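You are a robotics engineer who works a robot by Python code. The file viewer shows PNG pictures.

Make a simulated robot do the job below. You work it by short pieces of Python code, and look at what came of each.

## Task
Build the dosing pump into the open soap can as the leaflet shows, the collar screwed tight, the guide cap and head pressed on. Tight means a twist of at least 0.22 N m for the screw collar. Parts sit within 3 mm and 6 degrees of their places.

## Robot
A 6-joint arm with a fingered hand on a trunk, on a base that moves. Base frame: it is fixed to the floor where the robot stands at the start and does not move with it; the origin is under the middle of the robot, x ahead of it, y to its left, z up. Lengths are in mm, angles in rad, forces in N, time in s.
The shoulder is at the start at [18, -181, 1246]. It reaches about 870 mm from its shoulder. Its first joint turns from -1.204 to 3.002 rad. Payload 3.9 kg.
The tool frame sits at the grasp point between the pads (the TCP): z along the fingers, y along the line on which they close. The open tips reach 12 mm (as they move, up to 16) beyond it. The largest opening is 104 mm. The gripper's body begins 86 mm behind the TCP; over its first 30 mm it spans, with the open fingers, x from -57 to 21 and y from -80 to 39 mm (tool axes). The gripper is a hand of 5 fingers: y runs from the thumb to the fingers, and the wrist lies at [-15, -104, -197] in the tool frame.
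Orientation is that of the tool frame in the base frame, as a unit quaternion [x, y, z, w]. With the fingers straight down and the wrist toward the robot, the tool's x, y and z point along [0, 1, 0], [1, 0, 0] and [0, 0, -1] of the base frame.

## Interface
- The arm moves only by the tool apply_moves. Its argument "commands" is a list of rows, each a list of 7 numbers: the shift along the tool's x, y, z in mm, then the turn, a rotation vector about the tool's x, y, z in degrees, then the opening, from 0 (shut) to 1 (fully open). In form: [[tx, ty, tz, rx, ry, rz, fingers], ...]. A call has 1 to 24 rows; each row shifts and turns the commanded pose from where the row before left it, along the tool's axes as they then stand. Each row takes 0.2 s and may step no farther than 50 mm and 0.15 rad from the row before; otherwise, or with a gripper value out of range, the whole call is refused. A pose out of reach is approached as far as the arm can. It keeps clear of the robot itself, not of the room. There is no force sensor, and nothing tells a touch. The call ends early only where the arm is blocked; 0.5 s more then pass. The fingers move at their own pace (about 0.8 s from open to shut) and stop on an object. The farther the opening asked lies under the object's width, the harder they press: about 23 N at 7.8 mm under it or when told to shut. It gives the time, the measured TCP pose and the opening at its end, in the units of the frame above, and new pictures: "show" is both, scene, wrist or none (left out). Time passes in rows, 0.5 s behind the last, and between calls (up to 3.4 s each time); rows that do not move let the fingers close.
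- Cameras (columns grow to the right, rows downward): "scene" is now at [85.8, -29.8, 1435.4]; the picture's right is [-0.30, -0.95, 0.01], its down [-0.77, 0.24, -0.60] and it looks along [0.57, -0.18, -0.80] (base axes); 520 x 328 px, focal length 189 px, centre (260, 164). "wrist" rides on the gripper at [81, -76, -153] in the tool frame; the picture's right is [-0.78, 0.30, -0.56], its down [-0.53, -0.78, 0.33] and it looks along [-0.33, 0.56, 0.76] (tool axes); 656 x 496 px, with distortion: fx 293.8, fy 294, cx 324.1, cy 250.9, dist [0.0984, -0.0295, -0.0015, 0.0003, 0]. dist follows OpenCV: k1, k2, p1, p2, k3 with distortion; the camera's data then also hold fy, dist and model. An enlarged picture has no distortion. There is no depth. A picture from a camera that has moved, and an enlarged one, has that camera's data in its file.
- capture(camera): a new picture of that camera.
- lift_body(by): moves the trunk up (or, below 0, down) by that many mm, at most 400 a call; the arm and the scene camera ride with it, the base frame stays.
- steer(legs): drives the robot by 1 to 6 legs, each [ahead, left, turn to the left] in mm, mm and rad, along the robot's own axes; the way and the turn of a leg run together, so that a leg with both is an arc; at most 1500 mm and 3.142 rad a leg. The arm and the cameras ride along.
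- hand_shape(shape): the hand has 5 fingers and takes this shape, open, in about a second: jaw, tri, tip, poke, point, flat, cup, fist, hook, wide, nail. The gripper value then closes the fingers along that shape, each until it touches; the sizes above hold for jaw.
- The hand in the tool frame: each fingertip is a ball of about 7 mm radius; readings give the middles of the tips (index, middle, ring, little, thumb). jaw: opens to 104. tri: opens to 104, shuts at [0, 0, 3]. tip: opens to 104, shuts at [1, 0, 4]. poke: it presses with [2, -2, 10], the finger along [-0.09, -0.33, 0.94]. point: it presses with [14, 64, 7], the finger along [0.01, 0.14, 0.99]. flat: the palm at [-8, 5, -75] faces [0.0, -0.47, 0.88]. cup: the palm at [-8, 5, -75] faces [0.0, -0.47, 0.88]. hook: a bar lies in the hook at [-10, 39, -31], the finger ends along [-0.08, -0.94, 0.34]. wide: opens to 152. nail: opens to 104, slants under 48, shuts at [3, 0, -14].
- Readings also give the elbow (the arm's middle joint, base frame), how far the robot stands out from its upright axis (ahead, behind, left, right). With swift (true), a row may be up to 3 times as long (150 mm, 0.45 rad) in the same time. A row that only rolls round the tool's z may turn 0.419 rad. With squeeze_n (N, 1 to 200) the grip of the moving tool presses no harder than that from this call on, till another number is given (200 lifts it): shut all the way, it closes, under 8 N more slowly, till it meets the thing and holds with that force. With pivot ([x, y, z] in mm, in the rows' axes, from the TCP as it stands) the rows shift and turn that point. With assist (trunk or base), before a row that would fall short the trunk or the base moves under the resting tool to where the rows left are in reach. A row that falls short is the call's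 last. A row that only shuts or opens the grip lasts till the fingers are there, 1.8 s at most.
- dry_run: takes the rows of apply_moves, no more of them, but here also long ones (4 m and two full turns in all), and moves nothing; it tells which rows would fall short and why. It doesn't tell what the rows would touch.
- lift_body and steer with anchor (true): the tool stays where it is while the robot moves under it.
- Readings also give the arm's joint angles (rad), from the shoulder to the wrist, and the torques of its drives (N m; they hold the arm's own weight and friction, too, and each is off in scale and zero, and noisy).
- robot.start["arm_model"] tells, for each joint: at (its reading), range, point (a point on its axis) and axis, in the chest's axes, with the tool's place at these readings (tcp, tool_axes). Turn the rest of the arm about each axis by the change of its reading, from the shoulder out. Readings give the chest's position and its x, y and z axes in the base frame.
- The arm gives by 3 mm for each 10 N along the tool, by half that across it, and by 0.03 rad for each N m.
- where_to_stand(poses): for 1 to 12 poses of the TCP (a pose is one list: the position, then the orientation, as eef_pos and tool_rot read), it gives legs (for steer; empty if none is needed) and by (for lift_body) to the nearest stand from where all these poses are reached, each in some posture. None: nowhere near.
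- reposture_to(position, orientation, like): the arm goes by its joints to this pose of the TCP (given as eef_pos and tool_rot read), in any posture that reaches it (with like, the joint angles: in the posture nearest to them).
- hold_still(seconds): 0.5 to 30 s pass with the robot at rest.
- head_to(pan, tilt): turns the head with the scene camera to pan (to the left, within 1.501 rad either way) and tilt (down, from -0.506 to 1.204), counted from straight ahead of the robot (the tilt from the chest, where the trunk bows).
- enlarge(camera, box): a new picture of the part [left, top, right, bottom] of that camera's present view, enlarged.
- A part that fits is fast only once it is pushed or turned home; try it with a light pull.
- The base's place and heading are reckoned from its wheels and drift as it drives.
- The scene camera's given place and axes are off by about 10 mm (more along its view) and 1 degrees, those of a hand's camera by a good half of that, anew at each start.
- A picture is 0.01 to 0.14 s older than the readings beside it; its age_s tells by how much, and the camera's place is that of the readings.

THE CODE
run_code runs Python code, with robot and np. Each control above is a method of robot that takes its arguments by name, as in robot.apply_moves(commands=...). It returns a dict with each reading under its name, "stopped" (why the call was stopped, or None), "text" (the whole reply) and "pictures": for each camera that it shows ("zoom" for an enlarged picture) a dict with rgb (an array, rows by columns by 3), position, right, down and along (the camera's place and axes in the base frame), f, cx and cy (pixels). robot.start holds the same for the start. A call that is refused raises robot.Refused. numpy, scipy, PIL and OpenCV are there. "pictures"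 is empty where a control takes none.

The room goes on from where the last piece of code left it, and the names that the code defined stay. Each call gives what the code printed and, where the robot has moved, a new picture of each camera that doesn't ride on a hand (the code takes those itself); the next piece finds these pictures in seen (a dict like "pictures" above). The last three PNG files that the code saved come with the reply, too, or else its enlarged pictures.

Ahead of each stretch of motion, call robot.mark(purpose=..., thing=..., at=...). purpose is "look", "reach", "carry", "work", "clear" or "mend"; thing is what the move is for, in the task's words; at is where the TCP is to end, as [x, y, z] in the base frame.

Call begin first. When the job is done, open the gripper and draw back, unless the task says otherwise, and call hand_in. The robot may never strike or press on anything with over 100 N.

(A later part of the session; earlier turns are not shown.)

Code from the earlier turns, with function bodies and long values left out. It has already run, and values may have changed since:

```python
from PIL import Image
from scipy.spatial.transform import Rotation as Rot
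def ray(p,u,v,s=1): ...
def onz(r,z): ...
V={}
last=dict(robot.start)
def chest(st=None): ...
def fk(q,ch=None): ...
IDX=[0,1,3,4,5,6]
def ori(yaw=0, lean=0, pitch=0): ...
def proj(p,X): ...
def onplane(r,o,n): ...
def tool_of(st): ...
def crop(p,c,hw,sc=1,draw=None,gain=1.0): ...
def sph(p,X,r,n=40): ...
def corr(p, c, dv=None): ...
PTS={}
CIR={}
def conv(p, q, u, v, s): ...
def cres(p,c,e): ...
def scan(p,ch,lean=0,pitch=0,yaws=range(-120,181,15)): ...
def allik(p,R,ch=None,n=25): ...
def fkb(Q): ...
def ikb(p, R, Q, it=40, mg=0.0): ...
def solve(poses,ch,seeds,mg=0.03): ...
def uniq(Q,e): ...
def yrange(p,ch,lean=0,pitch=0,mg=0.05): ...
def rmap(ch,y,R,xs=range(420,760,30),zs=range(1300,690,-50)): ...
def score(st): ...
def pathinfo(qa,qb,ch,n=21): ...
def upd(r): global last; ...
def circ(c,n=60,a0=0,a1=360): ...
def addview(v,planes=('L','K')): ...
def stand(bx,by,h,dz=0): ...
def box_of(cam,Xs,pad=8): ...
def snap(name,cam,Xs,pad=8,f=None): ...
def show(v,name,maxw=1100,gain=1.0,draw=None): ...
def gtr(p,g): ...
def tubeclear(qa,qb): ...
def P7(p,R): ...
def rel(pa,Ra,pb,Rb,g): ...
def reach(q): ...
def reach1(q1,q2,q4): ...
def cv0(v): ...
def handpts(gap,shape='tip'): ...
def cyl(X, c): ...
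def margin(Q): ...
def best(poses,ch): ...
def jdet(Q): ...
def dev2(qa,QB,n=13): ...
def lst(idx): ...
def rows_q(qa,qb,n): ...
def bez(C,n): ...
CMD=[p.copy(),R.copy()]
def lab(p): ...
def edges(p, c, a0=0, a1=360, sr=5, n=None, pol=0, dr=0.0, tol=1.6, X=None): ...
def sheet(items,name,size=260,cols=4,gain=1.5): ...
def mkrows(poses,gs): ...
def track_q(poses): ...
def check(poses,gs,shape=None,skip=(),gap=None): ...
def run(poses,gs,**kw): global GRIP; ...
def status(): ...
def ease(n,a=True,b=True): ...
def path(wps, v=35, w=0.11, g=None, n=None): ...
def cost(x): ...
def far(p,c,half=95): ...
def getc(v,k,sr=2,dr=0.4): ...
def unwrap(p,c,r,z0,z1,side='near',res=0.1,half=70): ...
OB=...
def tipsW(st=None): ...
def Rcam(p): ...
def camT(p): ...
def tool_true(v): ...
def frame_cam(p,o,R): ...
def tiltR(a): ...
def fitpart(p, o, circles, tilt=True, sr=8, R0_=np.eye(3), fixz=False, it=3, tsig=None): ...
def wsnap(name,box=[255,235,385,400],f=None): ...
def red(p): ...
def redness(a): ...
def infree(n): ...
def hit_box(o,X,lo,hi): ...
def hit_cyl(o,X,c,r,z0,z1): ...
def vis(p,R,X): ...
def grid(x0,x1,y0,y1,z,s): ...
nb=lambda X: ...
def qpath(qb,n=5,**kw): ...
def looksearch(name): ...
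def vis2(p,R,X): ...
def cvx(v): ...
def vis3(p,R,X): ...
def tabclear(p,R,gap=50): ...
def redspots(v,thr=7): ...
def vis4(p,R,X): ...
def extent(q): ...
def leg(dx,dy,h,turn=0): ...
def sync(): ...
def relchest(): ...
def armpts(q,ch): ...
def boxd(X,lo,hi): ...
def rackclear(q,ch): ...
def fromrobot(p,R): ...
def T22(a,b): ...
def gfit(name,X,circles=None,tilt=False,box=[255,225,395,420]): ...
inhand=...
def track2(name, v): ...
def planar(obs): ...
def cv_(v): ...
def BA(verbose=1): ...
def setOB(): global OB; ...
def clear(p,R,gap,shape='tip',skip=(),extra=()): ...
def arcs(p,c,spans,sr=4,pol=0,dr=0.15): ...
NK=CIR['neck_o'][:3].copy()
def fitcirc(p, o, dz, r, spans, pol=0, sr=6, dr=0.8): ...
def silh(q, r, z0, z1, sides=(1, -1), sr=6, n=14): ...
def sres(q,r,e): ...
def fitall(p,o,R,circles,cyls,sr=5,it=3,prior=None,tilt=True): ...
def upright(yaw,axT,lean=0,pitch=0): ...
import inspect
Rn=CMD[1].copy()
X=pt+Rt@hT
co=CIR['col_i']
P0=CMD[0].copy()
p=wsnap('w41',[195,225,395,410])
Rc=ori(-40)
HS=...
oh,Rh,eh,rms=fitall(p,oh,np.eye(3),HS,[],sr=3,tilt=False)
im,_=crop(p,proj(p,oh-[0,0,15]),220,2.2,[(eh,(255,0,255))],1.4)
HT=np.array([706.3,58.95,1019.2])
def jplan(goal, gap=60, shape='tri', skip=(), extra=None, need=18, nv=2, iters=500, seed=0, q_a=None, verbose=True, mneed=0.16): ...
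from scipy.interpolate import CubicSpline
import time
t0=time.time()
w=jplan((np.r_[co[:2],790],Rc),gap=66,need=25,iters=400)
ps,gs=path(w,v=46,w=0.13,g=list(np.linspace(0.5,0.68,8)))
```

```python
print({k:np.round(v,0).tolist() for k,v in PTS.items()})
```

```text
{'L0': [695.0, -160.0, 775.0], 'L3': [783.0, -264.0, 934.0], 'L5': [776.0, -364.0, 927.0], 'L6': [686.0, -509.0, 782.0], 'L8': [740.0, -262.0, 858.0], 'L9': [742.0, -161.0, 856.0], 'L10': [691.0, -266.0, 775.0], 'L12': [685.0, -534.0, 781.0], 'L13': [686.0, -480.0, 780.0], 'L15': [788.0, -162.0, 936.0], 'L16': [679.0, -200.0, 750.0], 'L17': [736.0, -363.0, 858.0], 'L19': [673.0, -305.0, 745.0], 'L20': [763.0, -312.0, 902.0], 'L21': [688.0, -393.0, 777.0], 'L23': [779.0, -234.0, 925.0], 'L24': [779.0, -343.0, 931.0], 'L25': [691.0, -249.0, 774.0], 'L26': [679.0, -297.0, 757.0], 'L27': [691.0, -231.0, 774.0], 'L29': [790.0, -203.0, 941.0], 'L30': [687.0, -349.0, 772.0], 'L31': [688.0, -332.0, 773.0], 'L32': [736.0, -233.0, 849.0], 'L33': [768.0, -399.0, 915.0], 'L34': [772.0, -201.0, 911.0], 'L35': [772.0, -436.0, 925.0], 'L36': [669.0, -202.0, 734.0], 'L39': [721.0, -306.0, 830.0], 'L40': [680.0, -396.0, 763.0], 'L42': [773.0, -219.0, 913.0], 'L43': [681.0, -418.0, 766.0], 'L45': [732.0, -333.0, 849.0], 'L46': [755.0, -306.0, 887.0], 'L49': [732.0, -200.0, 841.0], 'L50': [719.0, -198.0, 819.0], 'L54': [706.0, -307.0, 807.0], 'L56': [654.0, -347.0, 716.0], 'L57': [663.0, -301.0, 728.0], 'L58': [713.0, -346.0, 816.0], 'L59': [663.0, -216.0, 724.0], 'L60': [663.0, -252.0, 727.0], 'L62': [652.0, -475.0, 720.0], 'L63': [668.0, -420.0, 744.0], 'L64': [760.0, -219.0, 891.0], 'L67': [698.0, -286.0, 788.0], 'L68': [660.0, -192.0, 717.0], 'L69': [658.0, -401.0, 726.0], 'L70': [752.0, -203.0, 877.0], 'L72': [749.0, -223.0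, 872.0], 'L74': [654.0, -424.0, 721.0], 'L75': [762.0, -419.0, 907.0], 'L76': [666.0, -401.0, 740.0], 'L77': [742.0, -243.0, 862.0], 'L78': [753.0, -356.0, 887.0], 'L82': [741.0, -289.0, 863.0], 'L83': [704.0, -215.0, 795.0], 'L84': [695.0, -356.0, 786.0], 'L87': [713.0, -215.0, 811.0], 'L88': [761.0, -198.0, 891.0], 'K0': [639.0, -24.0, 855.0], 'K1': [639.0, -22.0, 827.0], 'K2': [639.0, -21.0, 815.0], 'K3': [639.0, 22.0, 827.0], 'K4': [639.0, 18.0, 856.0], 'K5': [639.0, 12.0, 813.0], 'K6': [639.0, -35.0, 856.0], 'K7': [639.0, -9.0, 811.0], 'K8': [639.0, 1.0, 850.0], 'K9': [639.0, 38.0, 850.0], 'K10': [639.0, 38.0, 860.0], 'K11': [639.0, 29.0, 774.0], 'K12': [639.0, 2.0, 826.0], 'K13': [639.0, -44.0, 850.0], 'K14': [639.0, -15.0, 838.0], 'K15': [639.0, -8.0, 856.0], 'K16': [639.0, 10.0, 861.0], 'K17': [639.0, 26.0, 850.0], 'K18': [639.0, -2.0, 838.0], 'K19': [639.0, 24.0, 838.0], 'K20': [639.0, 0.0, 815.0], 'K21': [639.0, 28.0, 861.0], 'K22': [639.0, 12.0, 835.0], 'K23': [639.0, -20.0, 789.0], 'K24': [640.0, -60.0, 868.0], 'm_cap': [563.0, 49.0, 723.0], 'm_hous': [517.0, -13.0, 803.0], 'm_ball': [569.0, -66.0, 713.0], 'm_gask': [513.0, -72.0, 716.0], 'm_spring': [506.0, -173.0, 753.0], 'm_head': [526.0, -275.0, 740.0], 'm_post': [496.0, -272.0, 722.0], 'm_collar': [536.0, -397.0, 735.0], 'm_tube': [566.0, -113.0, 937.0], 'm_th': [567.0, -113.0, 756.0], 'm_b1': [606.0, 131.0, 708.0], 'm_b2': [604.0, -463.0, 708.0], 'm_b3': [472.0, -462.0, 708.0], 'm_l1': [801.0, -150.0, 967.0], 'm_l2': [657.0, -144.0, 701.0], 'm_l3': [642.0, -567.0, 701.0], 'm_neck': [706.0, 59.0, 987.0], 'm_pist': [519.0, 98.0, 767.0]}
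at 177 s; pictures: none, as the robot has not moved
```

```python
_clear0=clear
def clear(p,R,gap,shape='tip',skip=(),extra=()):
    d,k=_clear0(p,R,gap,shape,skip);C=handpts(gap,'tip' if shape in('tip','nail') else 'tri');X=C[:,:3]@R.T+p
    n=np.array([-1,0.03,0.557]);n/=np.linalg.norm(n);dn=(X-[657,-144,701])@n;dy=np.maximum(X[:,1]+138,0);du=np.maximum((X-[801,-150,967])@np.array([0.487,0,0.874]),0)
    o={'leaflet':(np.sqrt(np.maximum(dn,0)**2+dy**2+du**2)-C[:,3]).min(),'wall':min((850-X[:,0]-C[:,3]).min(),(X[:,1]+585-C[:,3]).min()),k:d}
    for s in skip: o.pop(s,None)
    k=min(o,key=o.get);return o[k],k
w=jplan((np.r_[co[:2],795],Rc),gap=66,need=42,iters=500)
for a,b in w: print(a,np.degrees(np.arctan2(b[1,1],b[0,1])).round(),b[:,2])
ps,gs=path(w,v=46,w=0.13,g=list(np.linspace(0.5,0.68,8)));ok=check(ps,gs);print([round(clear(a,b,66,'tri')[0]) for a,b in ps])
```

```text
len 594 ang 89 clear 42.2 margin 0.45 extra 0.0 elbow ymin -370
[ 697.18   39.05 1077.61] 38.0 [ 0.06 -0.03 -1.  ]
[ 681.32    7.91 1084.57] 28.0 [ 0.11 -0.05 -0.99]
[ 656.68  -40.87 1066.68] 14.0 [ 0.1  -0.08 -0.99]
[ 627.29 -103.91 1028.99] -2.0 [ 0.07 -0.11 -0.99]
[ 603.62 -167.27  981.49] -17.0 [ 0.06 -0.13 -0.99]
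[ 588.76 -229.51  919.75] -26.0 [ 0.04 -0.12 -0.99]
[ 569.89 -304.28  849.61] -33.0 [ 0.01 -0.07 -1.  ]
[ 537.22 -398.87  795.  ] -40.0 [ 0.  0. -1.]
rows 18 maxstep 45.3 mm 0.127 rad ikerr 0.0 margin 0.45 dq 0.18 clear 34.8 hous @0 qend [-0.52  0.9   1.37  0.17 -0.77  1.62]
dry: every row is in reach
[38, 46, 53, 59, 64, 52, 42, 43, 56, 44, 56, 79, 70, 61, 76, 71, 59, 53]
at 177 s; pictures: scene
```

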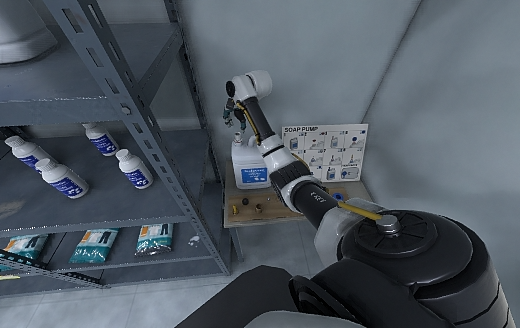

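```python
robot.mark(purpose='reach',thing='screw collar',at=[537,-399,722])
run(ps,gs)
p=wsnap('w42',[185,225,395,410])
co=CIR['col_i']
show('w42','a.png',gain=1.6,draw=[(proj(p,circ(co)),(255,255,0)),(proj(p,circ(np.r_[co[:3],24])),(255,255,0)),(proj(p,circ(np.r_[co[:2],707.4,24])),(0,255,0))])
snap('s42','scene',[co[:3]+[0,0,60],co[:3]-[0,0,30],CIR['head_o'][:3]],12);show('s42','b.png',gain=1.4)
```

```text
t 182.2 tcp [ 538.  -399.1  795.9] err [ 0.78 -0.23  0.9 ] roterr [ 0.04 -0.36  0.16] gap 69.3 tips [9.0, 40.9, 4.3] [-8.6, 42.0, 3.6] [1.0, -43.6, 3.5] 
  q [-0.534, 0.913, 0.0, 1.396, 0.157, -0.785, 1.644] tq [2.46, 15.98, -0.26, 2.36, -0.65, -0.09, -0.14] chest [-17.3, 20.0, 1339.8]
w42 scale 0.8828250401284109
s42 scale 1
at 182 s; pictures: scene, a.png, b.png
```

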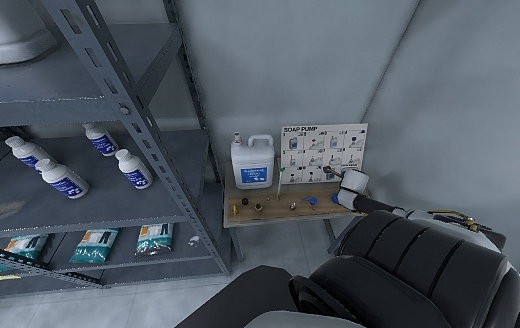

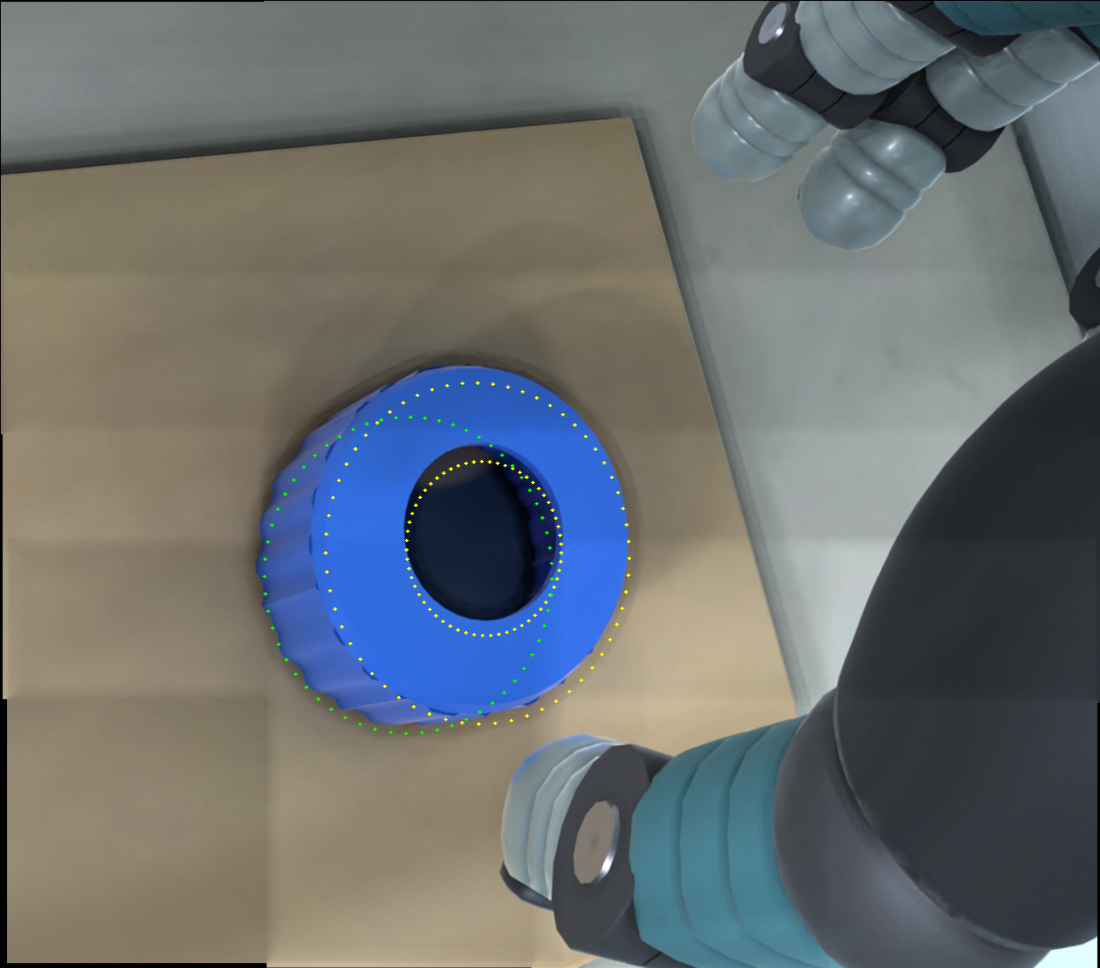

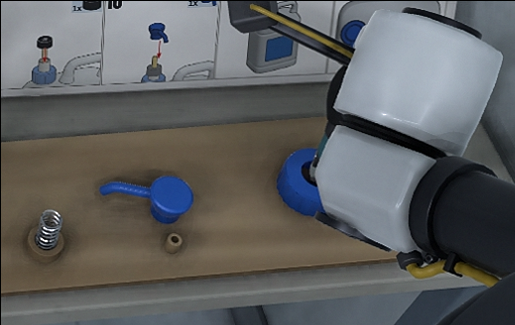

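```python
oc,R_,e,rms=fitpart(p,co[:3]+[2,-0.5,0],[(0,12.28,-180,180,1)],tilt=False,sr=12,fixz=True);print(oc,rms,len(e))
e2=fitcirc(p,oc,0,24.8,[(-100,100)],sr=3,dr=1.0)
e3=fitcirc(p,oc,0,12.3,[(-180,180)],sr=2,dr=0.3)
im,_=crop(p,proj(p,oc-[0,0,8]),260,2,[(e,(255,0,255)),(e2,(255,255,0)),(proj(p,circ(np.r_[oc[:2],707.4,24.8])),(0,255,0))],1.8);Image.fromarray(im).save('a.png')
snap('s42b','scene',[HT+[0,0,10],[640,130,700],[470,130,700],[470,-320,700],[640,-320,700]],6);show('s42b','b.png',gain=1.5,maxw=1400)
pw=robot.capture(camera='wrist')['pictures']['wrist'];Image.fromarray(pw['rgb']).save('c.png')
```

```text
[ 539.52 -398.97  732.29] 1.2540206518339518 51
dz 0.52 r 24.04 rms 0.43 n 68
dz 0.93 r 12.55 rms 0.17 n 83
s42b scale 1
at 182 s; pictures: a.png, b.png, c.png
```

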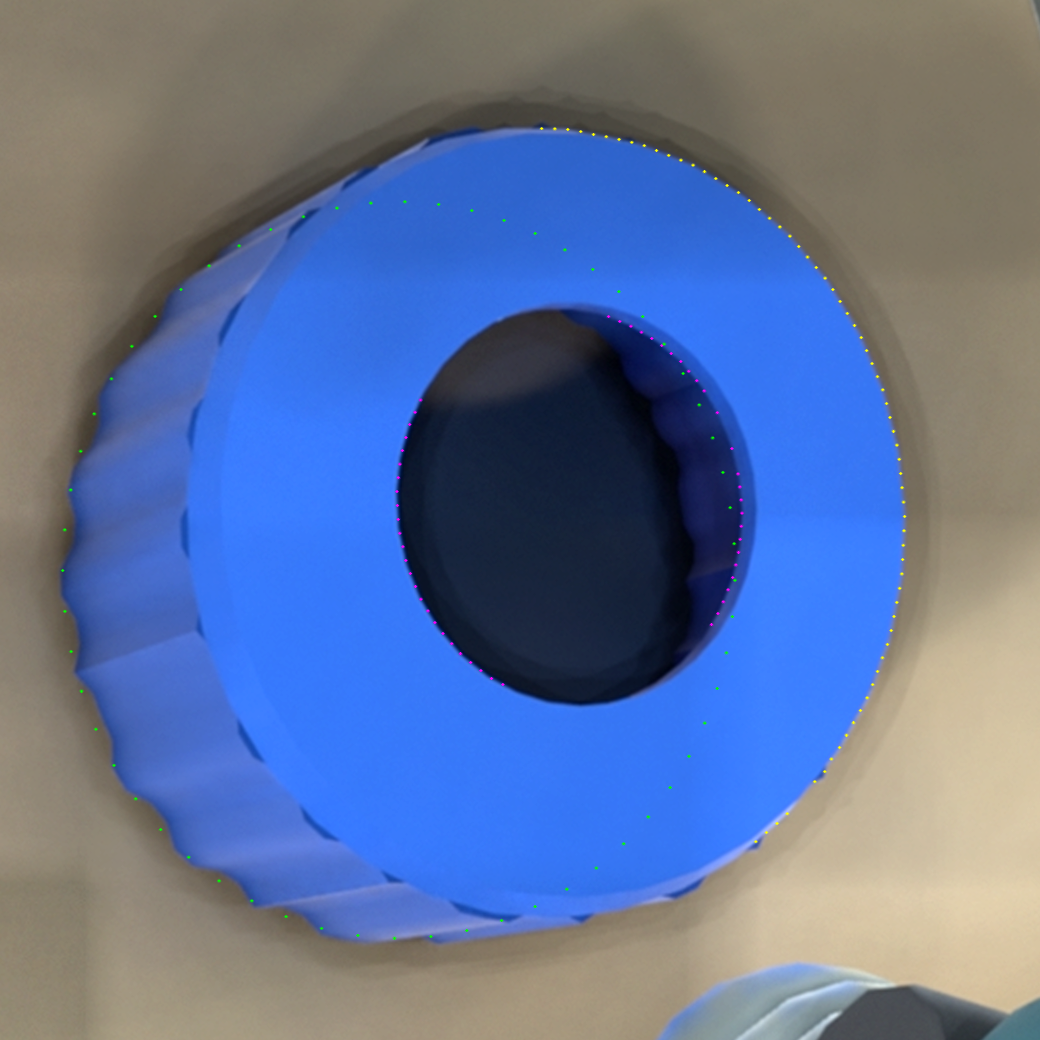

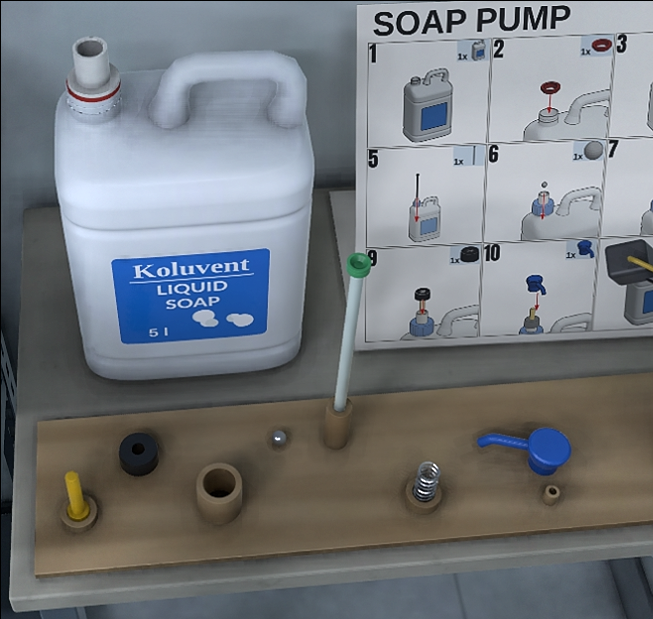

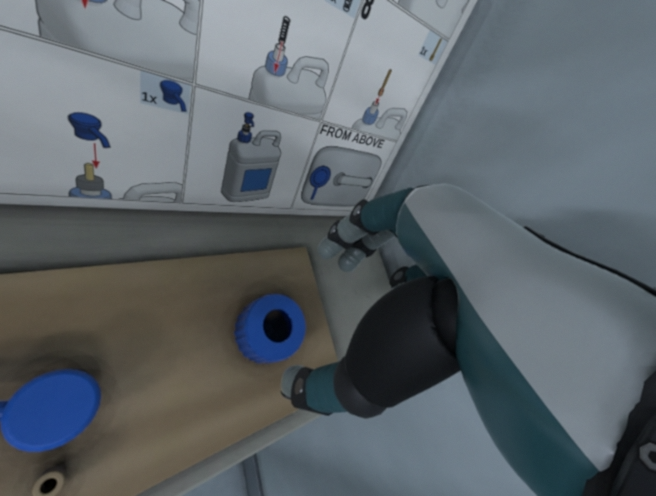

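```python
CC=[(0,12.55,-180,180,1),(-0.4,24.04,-100,100,0)]
oc,R_,e,rms=fitpart(p,np.array([539.5,-399,733.2]),CC,tilt=False,sr=3);print(oc,rms,len(e))
oc,R_,e,rms=fitpart(p,np.array([539.5,-399,733.2]),CC,tilt=False,sr=3,fixz=True);print(oc,rms,len(e))
pt,Rt=tool_true('w42');print(pt,np.degrees(Rot.from_matrix(Rt@CMD[1].T).as_rotvec()))
tgt=oc-Rt@np.array([-0.3,-0.3,-7.5]);d=tgt-pt;print(d)
pg=CMD[0]+d
ps,gs=path([(np.r_[pg[:2],pg[2]+30],Rc),(pg,Rc)],v=22,g=[0.66,0.64])
if check(ps,gs,skip=('collar',)):
    robot.mark(purpose='reach',thing='screw collar',at=list(pg));run(ps,gs)
    p=wsnap('w43',[215,215,415,430])
    oT,RT,e=inhand(p,'w43',np.array([-0.3,-0.3,-7.5]),CC,tilt=False)
    show('w43','a.png',gain=1.6,draw=[(e,(255,255,0))])
```

```text
[ 539.53 -399.18  732.83] 0.47442632534545487 165
[ 539.52 -398.97  733.2 ] 0.5817818818341783 165
[ 539.63 -398.41  796.63] [ 0.04 -0.13  0.25]
[  0.33  -0.52 -70.93]
rows 6 maxstep 16.2 mm 0.000 rad ikerr 0.0 margin 0.46 dq 0.08 clear 67.9 leaflet @5 qend [-0.26  0.68  1.01  0.03 -0.61  1.45]
dry: every row is in reach
t 184.4 tcp [ 538.4 -400.1  726.1] err [ 0.85 -0.71  2.03] roterr [-0.01 -0.26  0.16] gap 67.0 tips [9.0, 40.9, 4.3] [-9.0, 41.5, 4.3] [0.6, -41.2, 3.1] 
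  q [-0.278, 0.695, 0.0, 1.045, 0.021, -0.625, 1.47] tq [3.1, 15.91, -0.05, 3.68, -0.51, 0.28, -0.14] chest [-17.4, 20.3, 1339.8]
in tool [ 1.04 -0.57 -9.65] axis in tool [-0. -0. -1.] rms 1.12
w43 scale 0.8675078864353313
at 184 s; pictures: scene, a.png
```

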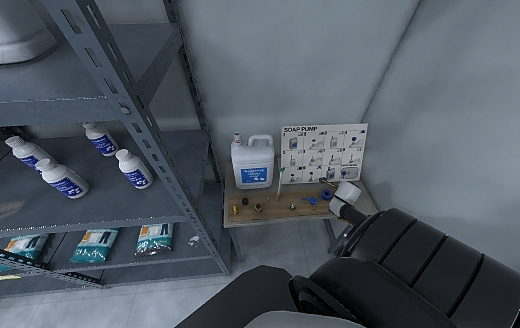

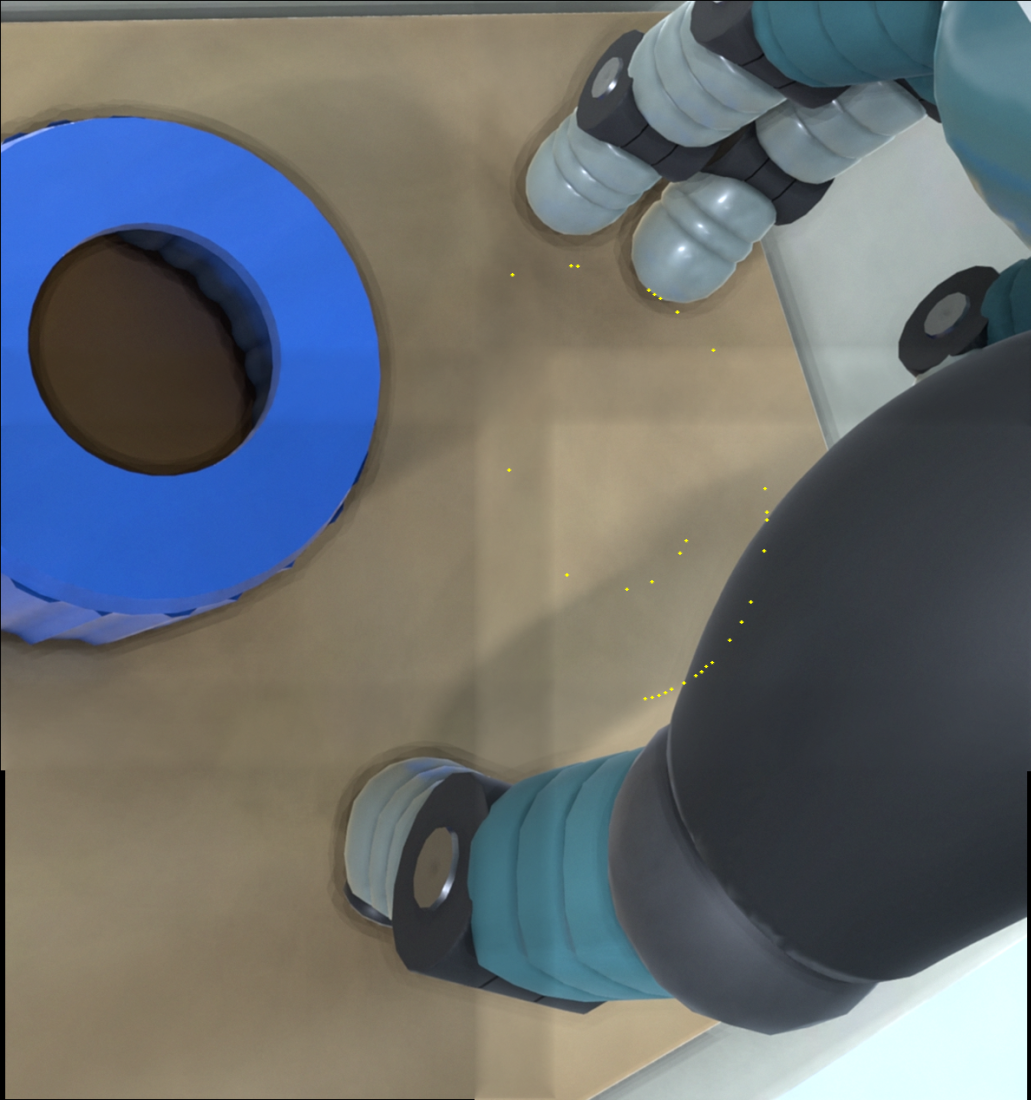

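```python
print(last['text'][:1500])
p=wsnap('w43b',[150,200,415,440])
X=onz(p,np.array([160/0.8675,350/0.8675])-[V['w43']['cx'],V['w43']['cy']]+[p['cx'],p['cy']],733);print(X)
oc2,R_,e,rms=fitpart(p,X,CC,tilt=False,sr=12,fixz=True);oc2,R_,e,rms=fitpart(p,oc2,CC,tilt=True,sr=3);print(oc2,R_[:,2],rms,len(e))
show('w43b','a.png',gain=1.6,draw=[(e,(255,255,0)),(proj(p,circ(np.r_[oc,24])),(255,0,0))])
snap('s43','scene',[co[:3]+[0,0,60],co[:3]-[0,60,30],CIR['head_o'][:3]],14);show('s43','b.png',gain=1.4)
pw=robot.capture(camera='wrist')['pictures']['wrist'];Image.fromarray(pw['rgb']).save('c.png')
```

```text
time_s: 184.4
eef_pos: [538.4, -400.1, 726.1]
tool_rot: [0.906, 0.424, 0.002, 0.001]
finger_gap: 67.0
shape: tri
fingertips: [[9.0, 40.9, 4.3], [-9.0, 41.5, 4.3], [-24.1, -6.6, -56.9], [-35.7, -8.7, -61.7], [0.6, -41.2, 3.1]]
joint angles: [-0.278, 0.695, 0.0, 1.045, 0.021, -0.625, 1.47]
joint torques: [3.1, 15.91, -0.05, 3.68, -0.51, 0.28, -0.14]
elbow: [183.3, -312.7, 1087.6]
joints allow a turn about the tool's z of: [1.222, -0.524]
trunk travel left (down, up): [-443.0, 14.0]
robot x, y, heading: [7.5, 37.2, 0.542]
stands out: [284.0, 291.0, 290.0, 725.0]
chest position: [-17.4, 20.3, 1339.8]
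chest axes: [[0.856, 0.517, -0.0002], [-0.517, 0.856, 0.004], [0.0023, -0.0033, 1.0]]
head pan, tilt: [-0.66, 0.85]
Traceback (most recent call last):
  File "code136", line 3, in <module>
    X=onz(p,np.array([160/0.8675,350/0.8675])-[V['w43']['cx'],V['w43']['cy']]+[p['cx'],p['cy']],733);print(X)
TypeError: onz() takes 2 positional arguments but 3 were given
at 184 s; pictures: 962_zoom.png, 963_zoom.png, 964_zoom.png
```

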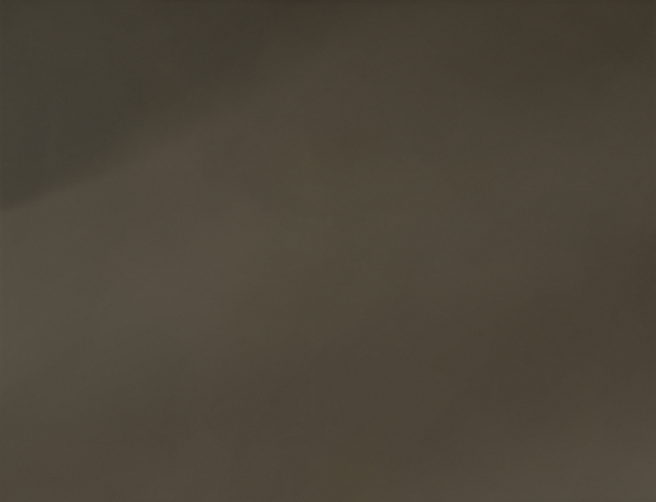

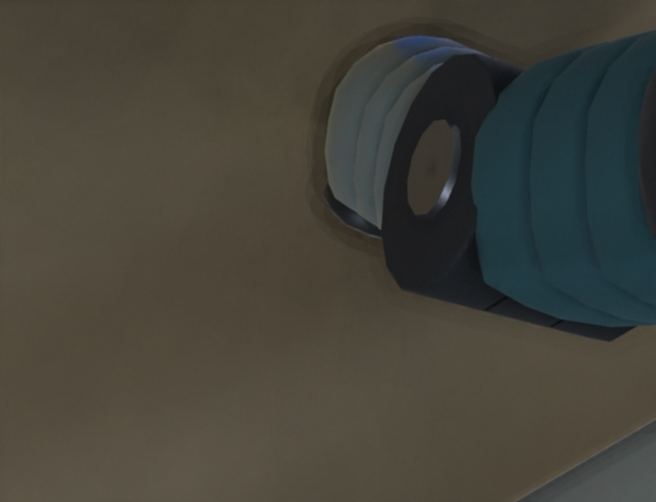

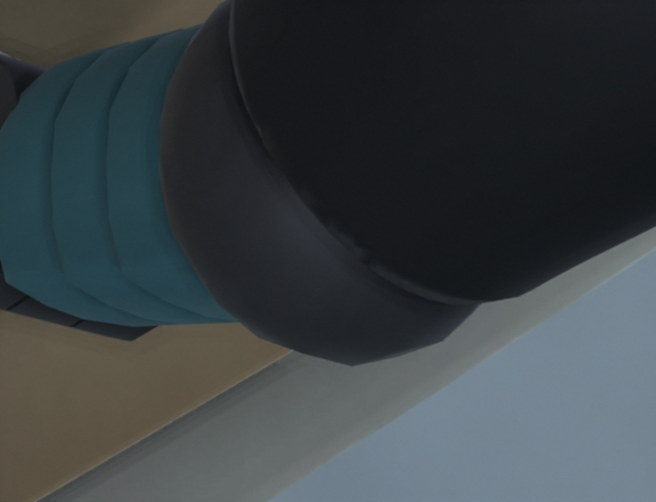

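```python
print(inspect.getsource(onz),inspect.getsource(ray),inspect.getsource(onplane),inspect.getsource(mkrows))
p43=cv_('w43');u=np.array([160/0.8675,350/0.8675])
dvec=p43['along']+p43['right']*(u[0]-p43['cx'])/p43['f']+p43['down']*(u[1]-p43['cy'])/p43['f'];X=p43['position']+dvec*(733-p43['position'][2])/dvec[2];print(X)
oc2,R_,e,rms=fitpart(p,X,CC,tilt=False,sr=12,fixz=True);oc2,R_,e,rms=fitpart(p,oc2,CC,tilt=True,sr=3);print(oc2,R_[:,2],rms,len(e))
show('w43b','a.png',gain=1.6,draw=[(e,(255,255,0)),(proj(p,circ(np.r_[oc,24])),(255,0,0))])
snap('s43','scene',[co[:3]+[0,0,60],co[:3]-[0,60,30],CIR['head_o'][:3]],14);show('s43','b.png',gain=1.4)
pw=robot.capture(camera='wrist')['pictures']['wrist'];Image.fromarray(pw['rgb']).save('c.png')
print(np.array(mkrows(ps,gs)))
```

```text
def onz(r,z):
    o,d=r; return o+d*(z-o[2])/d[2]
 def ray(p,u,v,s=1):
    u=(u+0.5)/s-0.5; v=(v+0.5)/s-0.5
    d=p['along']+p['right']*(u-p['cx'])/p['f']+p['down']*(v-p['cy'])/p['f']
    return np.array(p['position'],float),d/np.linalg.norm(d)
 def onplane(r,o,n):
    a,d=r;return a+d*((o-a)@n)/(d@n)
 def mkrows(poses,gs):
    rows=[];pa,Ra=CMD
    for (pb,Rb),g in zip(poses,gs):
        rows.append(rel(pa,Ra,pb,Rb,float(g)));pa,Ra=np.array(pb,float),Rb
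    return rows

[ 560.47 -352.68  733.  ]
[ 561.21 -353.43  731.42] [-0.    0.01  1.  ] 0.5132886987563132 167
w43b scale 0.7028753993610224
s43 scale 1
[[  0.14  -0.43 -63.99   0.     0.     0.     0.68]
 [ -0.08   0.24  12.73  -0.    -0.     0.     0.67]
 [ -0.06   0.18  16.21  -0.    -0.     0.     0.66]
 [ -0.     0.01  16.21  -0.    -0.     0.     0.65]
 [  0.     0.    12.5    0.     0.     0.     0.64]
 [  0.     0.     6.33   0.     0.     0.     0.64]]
at 184 s; pictures: a.png, b.png, c.png
```

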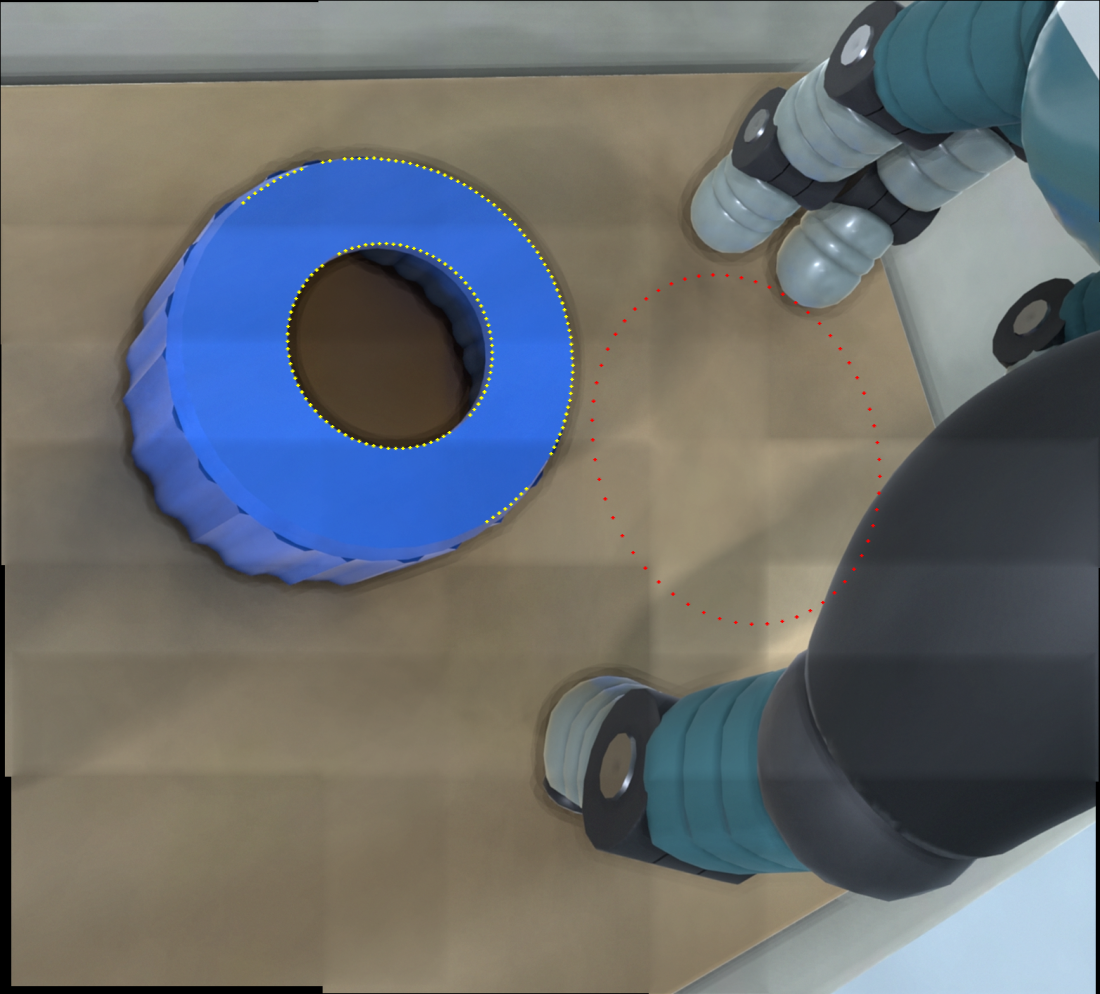

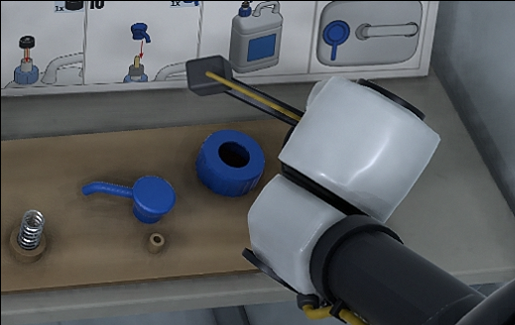

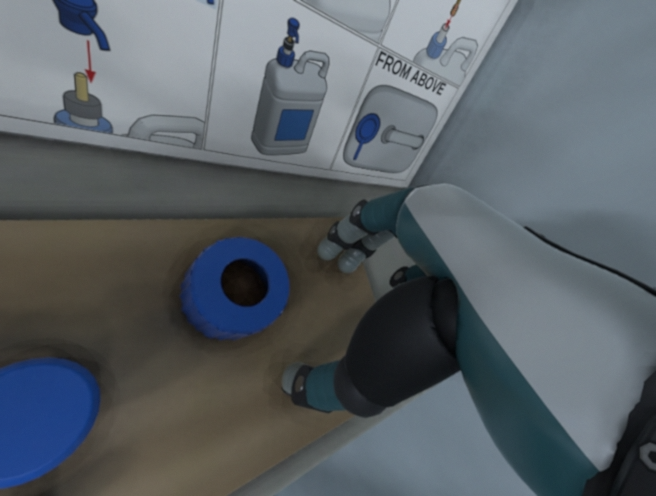

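```python
pt,Rt=tool_true('w43b');oc2,R_,e,rms=fitpart(p,oc2,CC,tilt=False,sr=2);print(oc2,rms,pt)
oc3,R_,e,rms=fitpart(p,np.r_[oc2[:2],732.3],CC,tilt=False,sr=3,fixz=True);print(oc3,rms)
ocm=(oc2+oc3)/2
OB['collar']=[(ocm[0],ocm[1],25,733)]
tgt=ocm-Rt@np.array([-0.3,-0.3,-7.0]);d=tgt-pt;print(d,Rt.T@d)
pg=CMD[0]+d;dT=Rc.T@d
pm=CMD[0]+Rc@np.array([dT[0]*0.35,dT[1]*0.75,-3])
ps,gs=path([(pm,Rc),(pg,Rc)],v=7,g=0.85)
ok=check(ps,gs);print([round(clear(a,b,88,'tri')[0]) for a,b in ps]);Q,_=track_q(ps);print(np.abs(np.diff(Q,axis=0)).max(0))
```

```text
[ 561.11 -353.24  731.92] 0.714477606712565 [ 538.36 -399.7   725.42]
[ 561.02 -353.06  732.3 ] 0.9901208484815268
[23.15 46.6  -0.3 ] [ 50.6  -12.11   0.4 ]
rows 10 maxstep 7.0 mm 0.000 rad ikerr 0.0 margin 0.47 dq 0.02 clear 8.2 collar @7 qend [-0.15  0.62  1.02 -0.04 -0.7   1.42]
dry: every row is in reach
[27, 25, 21, 17, 13, 10, 8, 8, 9, 9]
[0.02 0.01 0.   0.01 0.01 0.02 0.01]
at 184 s; pictures: scene
```

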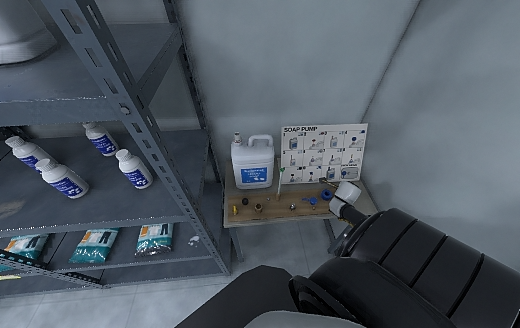

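```python
robot.mark(purpose='mend',thing='screw collar',at=list(pg))
gs=[0.85]*7+[0.8,0.75,0.7]
run(ps,gs)
p=wsnap('w44',[215,215,415,430])
pt,Rt=tool_true('w44')
oT,RT,e=inhand(p,'w44',Rt.T@(ocm-pt),CC,tilt=False)
show('w44','a.png',gain=1.6,draw=[(e,(255,255,0))])
```

```text
t 186.9 tcp [ 561.6 -352.9  725.7] err [ 0.9  -0.11  1.93] roterr [-0.01 -0.26  0.16] gap 72.0 tips [8.0, 44.7, 3.9] [-9.2, 43.0, 4.6] [-0.6, -42.1, 2.4] 
  q [-0.171, 0.625, 0.0, 1.054, -0.042, -0.716, 1.431] tq [4.16, 14.49, -0.01, 4.91, -0.67, 0.33, -0.09] chest [-16.8, 21.9, 1339.9]
in tool [ 0.7   0.1  -6.96] axis in tool [-0. -0. -1.] rms 0.73
w44 scale 0.8675078864353313
at 187 s; pictures: scene, a.png
```

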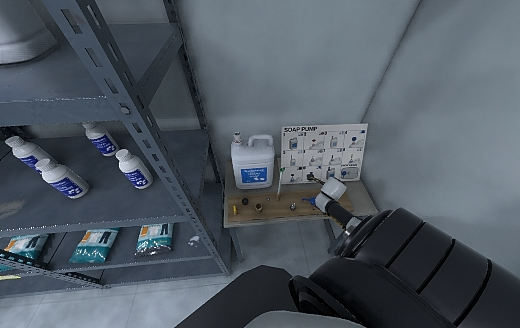

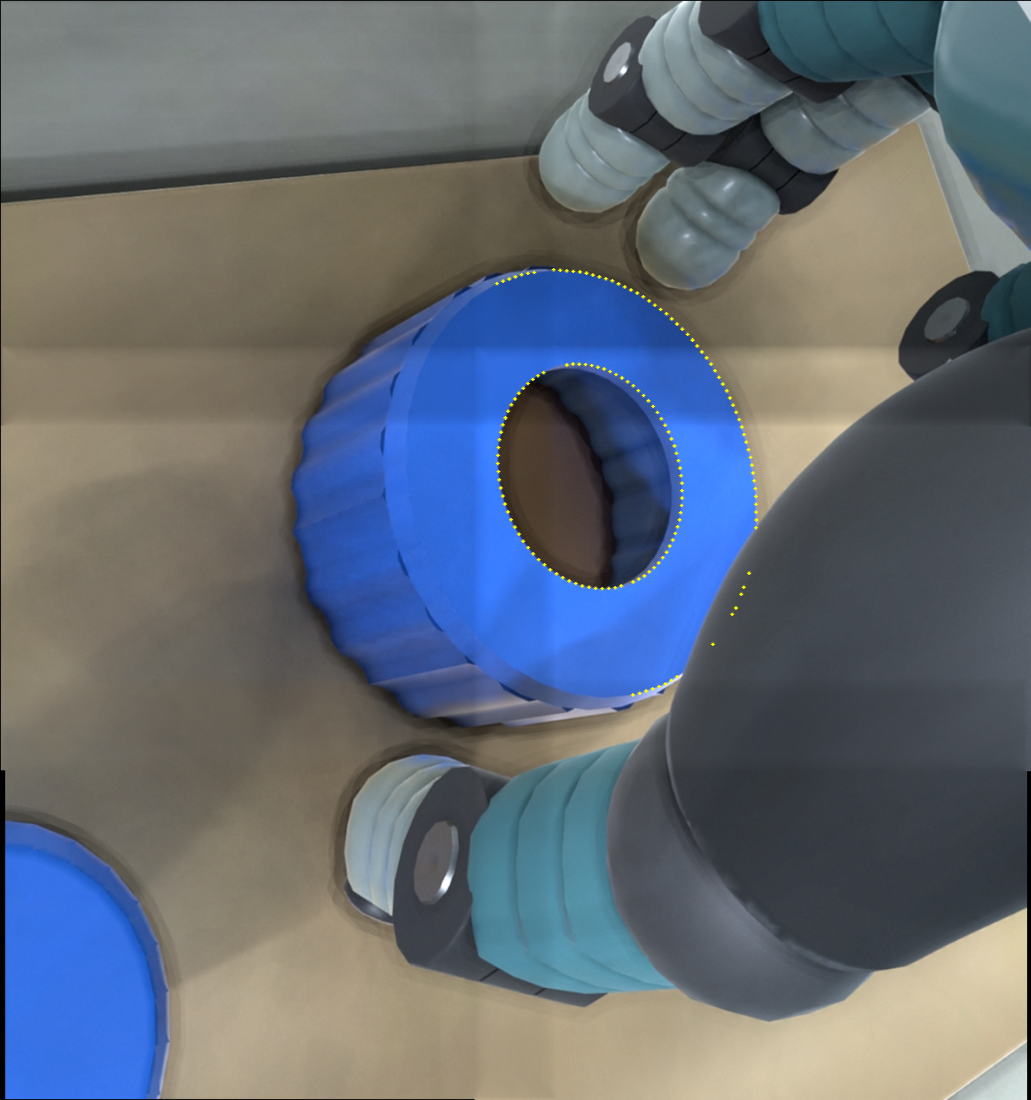

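```python
pg=CMD[0]+Rc@np.array([0.9,0.2,0])
robot.mark(purpose='reach',thing='screw collar',at=list(pg))
run([(pg,Rc)]*3,[0.55,0.0,0.0],squeeze_n=12)
p=wsnap('w45',[215,215,415,430])
CC2=[(0,12.55,-180,180,1),(-0.4,24.04,-100,10,0)]
oT,RT,e=inhand(p,'w45',np.array([0,0,-7.]),CC2,tilt=True)
show('w45','a.png',gain=1.6,draw=[(e,(255,255,0))])
```

```text
t 189.1 tcp [ 561.7 -353.   725.7] err [ 0.27 -0.78  1.93] roterr [-0.01 -0.26  0.16] gap 41.6 tips [9.7, 26.5, 3.7] [-8.9, 26.2, 3.9] [-0.1, -30.1, 3.3] 
  q [-0.171, 0.625, 0.0, 1.054, -0.042, -0.716, 1.431] tq [4.31, 14.27, 0.1, 4.99, -0.68, 0.18, -0.1] chest [-16.8, 21.8, 1339.9]
in tool [ 0.74  0.72 -6.66] axis in tool [ 0.01 -0.   -1.  ] rms 0.45
w45 scale 0.8675078864353313
at 189 s; pictures: scene, a.png
```

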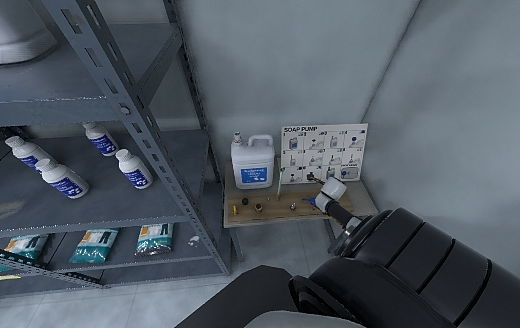

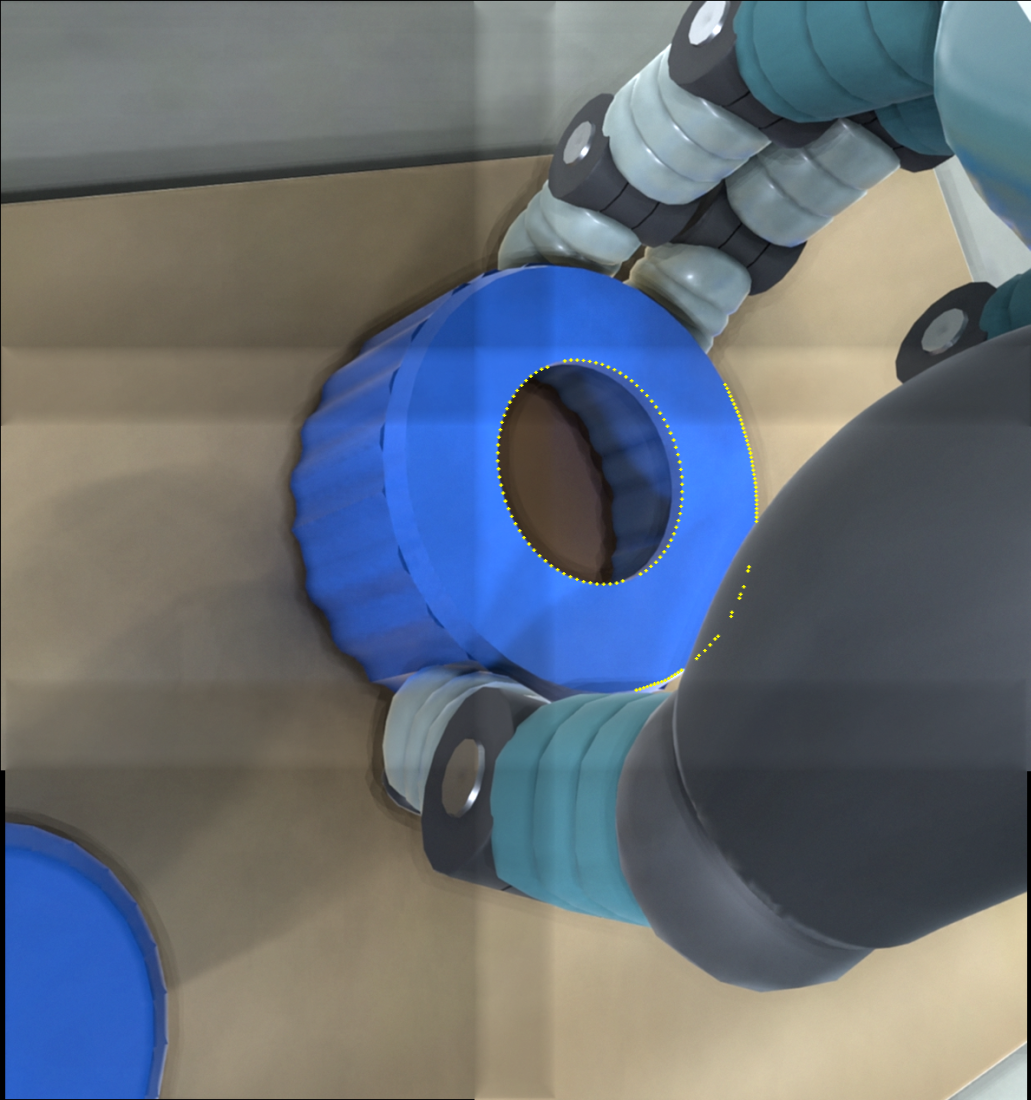

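```python
CC3=[(0,12.55,-180,180,1),(-0.4,24.04,-12,100,0)]
cT,cR,e=inhand(p,'w45',oT,CC3,tilt=True)
_hp0=handpts;HELD=np.zeros((0,4))
def handpts(gap,shape='tip'): return np.vstack([_hp0(gap,shape),HELD])
t=np.radians(np.arange(0,360,30));HELD=np.c_[20*np.cos(t),20*np.sin(t),0*t+13.5,0*t+5]
OB.pop('collar',None)
Rk=ori(80);goal=(np.r_[HT[:2],1052],Rk)
up=(CMD[0]+[0,0,45],Rc);qu=best([up],chest(last))[1][0]
w=jplan(goal,gap=45,need=36,iters=600,q_a=qu,mneed=0.25)
for a,b in w: print(a,np.degrees(np.arctan2(b[1,1],b[0,1])).round(),b[:,2])
ps,gs=path([up]+w,v=36,w=0.11);ok=check(ps,gs,gap=45);print([round(clear(a,b,45,'tri')[0]) for a,b in ps]);Q,_=track_q(ps);print(np.abs(np.diff(Q,axis=0)).max(1))
```

```text
in tool [ 0.86  0.56 -6.94] axis in tool [ 0.01  0.   -1.  ] rms 0.41
len 630 ang 121 clear 36.2 margin 0.41 extra 0.0 elbow ymin -317
[ 591.97 -325.09  795.04] -31.0 [-0.05  0.01 -1.  ]
[ 628.06 -293.22  833.36] -21.0 [-0.07  0.01 -1.  ]
[ 673.07 -255.73  895.27] -12.0 [-0.07  0.01 -1.  ]
[ 714.41 -217.18  978.28] -3.0 [-0.05  0.01 -1.  ]
[ 735.5  -178.7  1049.29] 9.0 [-0.05  0.   -1.  ]
[ 738.32 -126.   1075.77] 27.0 [-0.08 -0.02 -1.  ]
[ 729.26  -45.88 1066.45] 51.0 [-0.07 -0.04 -1.  ]
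[ 706.3    58.95 1052.  ] 80.0 [ 0.  0. -1.]
rows 26 maxstep 39.5 mm 0.109 rad ikerr 0.0 margin 0.37 dq 0.18 clear 14.6 hous @24 qend [ 0.92  0.4   1.06  0.82 -1.64 -0.93]
dry: every row is in reach
[29, 39, 48, 59, 54, 48, 43, 41, 41, 43, 48, 57, 67, 62, 57, 53, 51, 50, 48, 44, 41, 38, 22, 16, 15, 15]
[0.12 0.08 0.18 0.14 0.13 0.1  0.1  0.08 0.08 0.08 0.11 0.11 0.11 0.12 0.11 0.11 0.1  0.1  0.1  0.09 0.09 0.09 0.08 0.06 0.03]
at 189 s; pictures: scene
```

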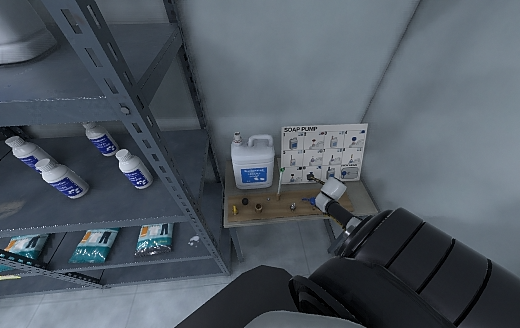

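```python
w2=w[:-2]+[(w[-2][0]+[0,0,10],w[-2][1]),(np.r_[HT[:2],1062],Rk)]
ps,gs=path([up]+w2,v=42,w=0.125,n=24);ok=check(ps,gs,gap=45);print([round(clear(a,b,45,'tri')[0]) for a,b in ps])
if ok and len(ps)<=24:
    robot.mark(purpose='carry',thing='screw collar',at=[HT[0],HT[1],990]);run(ps,gs)
    p=wsnap('w46',[195,225,405,420])
    cT,cR,e=inhand(p,'w46',cT,CC3,tilt=True)
    show('w46','a.png',gain=1.4,draw=[(e,(255,255,0)),(proj(p,circ(np.r_[HT,12.05])),(255,0,255)),(proj(p,circ(np.r_[HT-[0,0,27.4],18.55])),(255,0,255))])
    snap('s46','scene',[NK+[0,0,90],NK-[0,0,35]],12);show('s46','b.png',gain=1.4)
```

```text
rows 24 maxstep 43.6 mm 0.117 rad ikerr 0.0 margin 0.35 dq 0.19 clear 24.4 hous @23 qend [ 0.93  0.41  1.07  0.82 -1.66 -0.91]
dry: every row is in reach
[30, 41, 49, 60, 51, 45, 42, 41, 43, 47, 57, 66, 61, 56, 52, 50, 51, 53, 53, 51, 35, 28, 25, 24]
t 195.1 tcp [ 705.6   59.4 1063.8] err [-0.7   0.45  1.8 ] roterr [-0.01 -0.11 -0.1 ] gap 41.5 tips [9.7, 26.5, 3.7] [-8.9, 26.2, 3.9] [-0.5, -31.0, 2.9] 
  q [0.911, 0.408, 0.0, 1.115, 0.827, -1.67, -0.887] tq [17.42, 6.45, 0.04, 8.28, 0.05, 0.66, -0.09] chest [-15.3, 22.2, 1340.1]
in tool [-0.5   1.35 -4.68] axis in tool [-0.   -0.01 -1.  ] rms 0.47
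w46 scale 0.8821170809943866
s46 scale 1
at 195 s; pictures: scene, a.png, b.png
```

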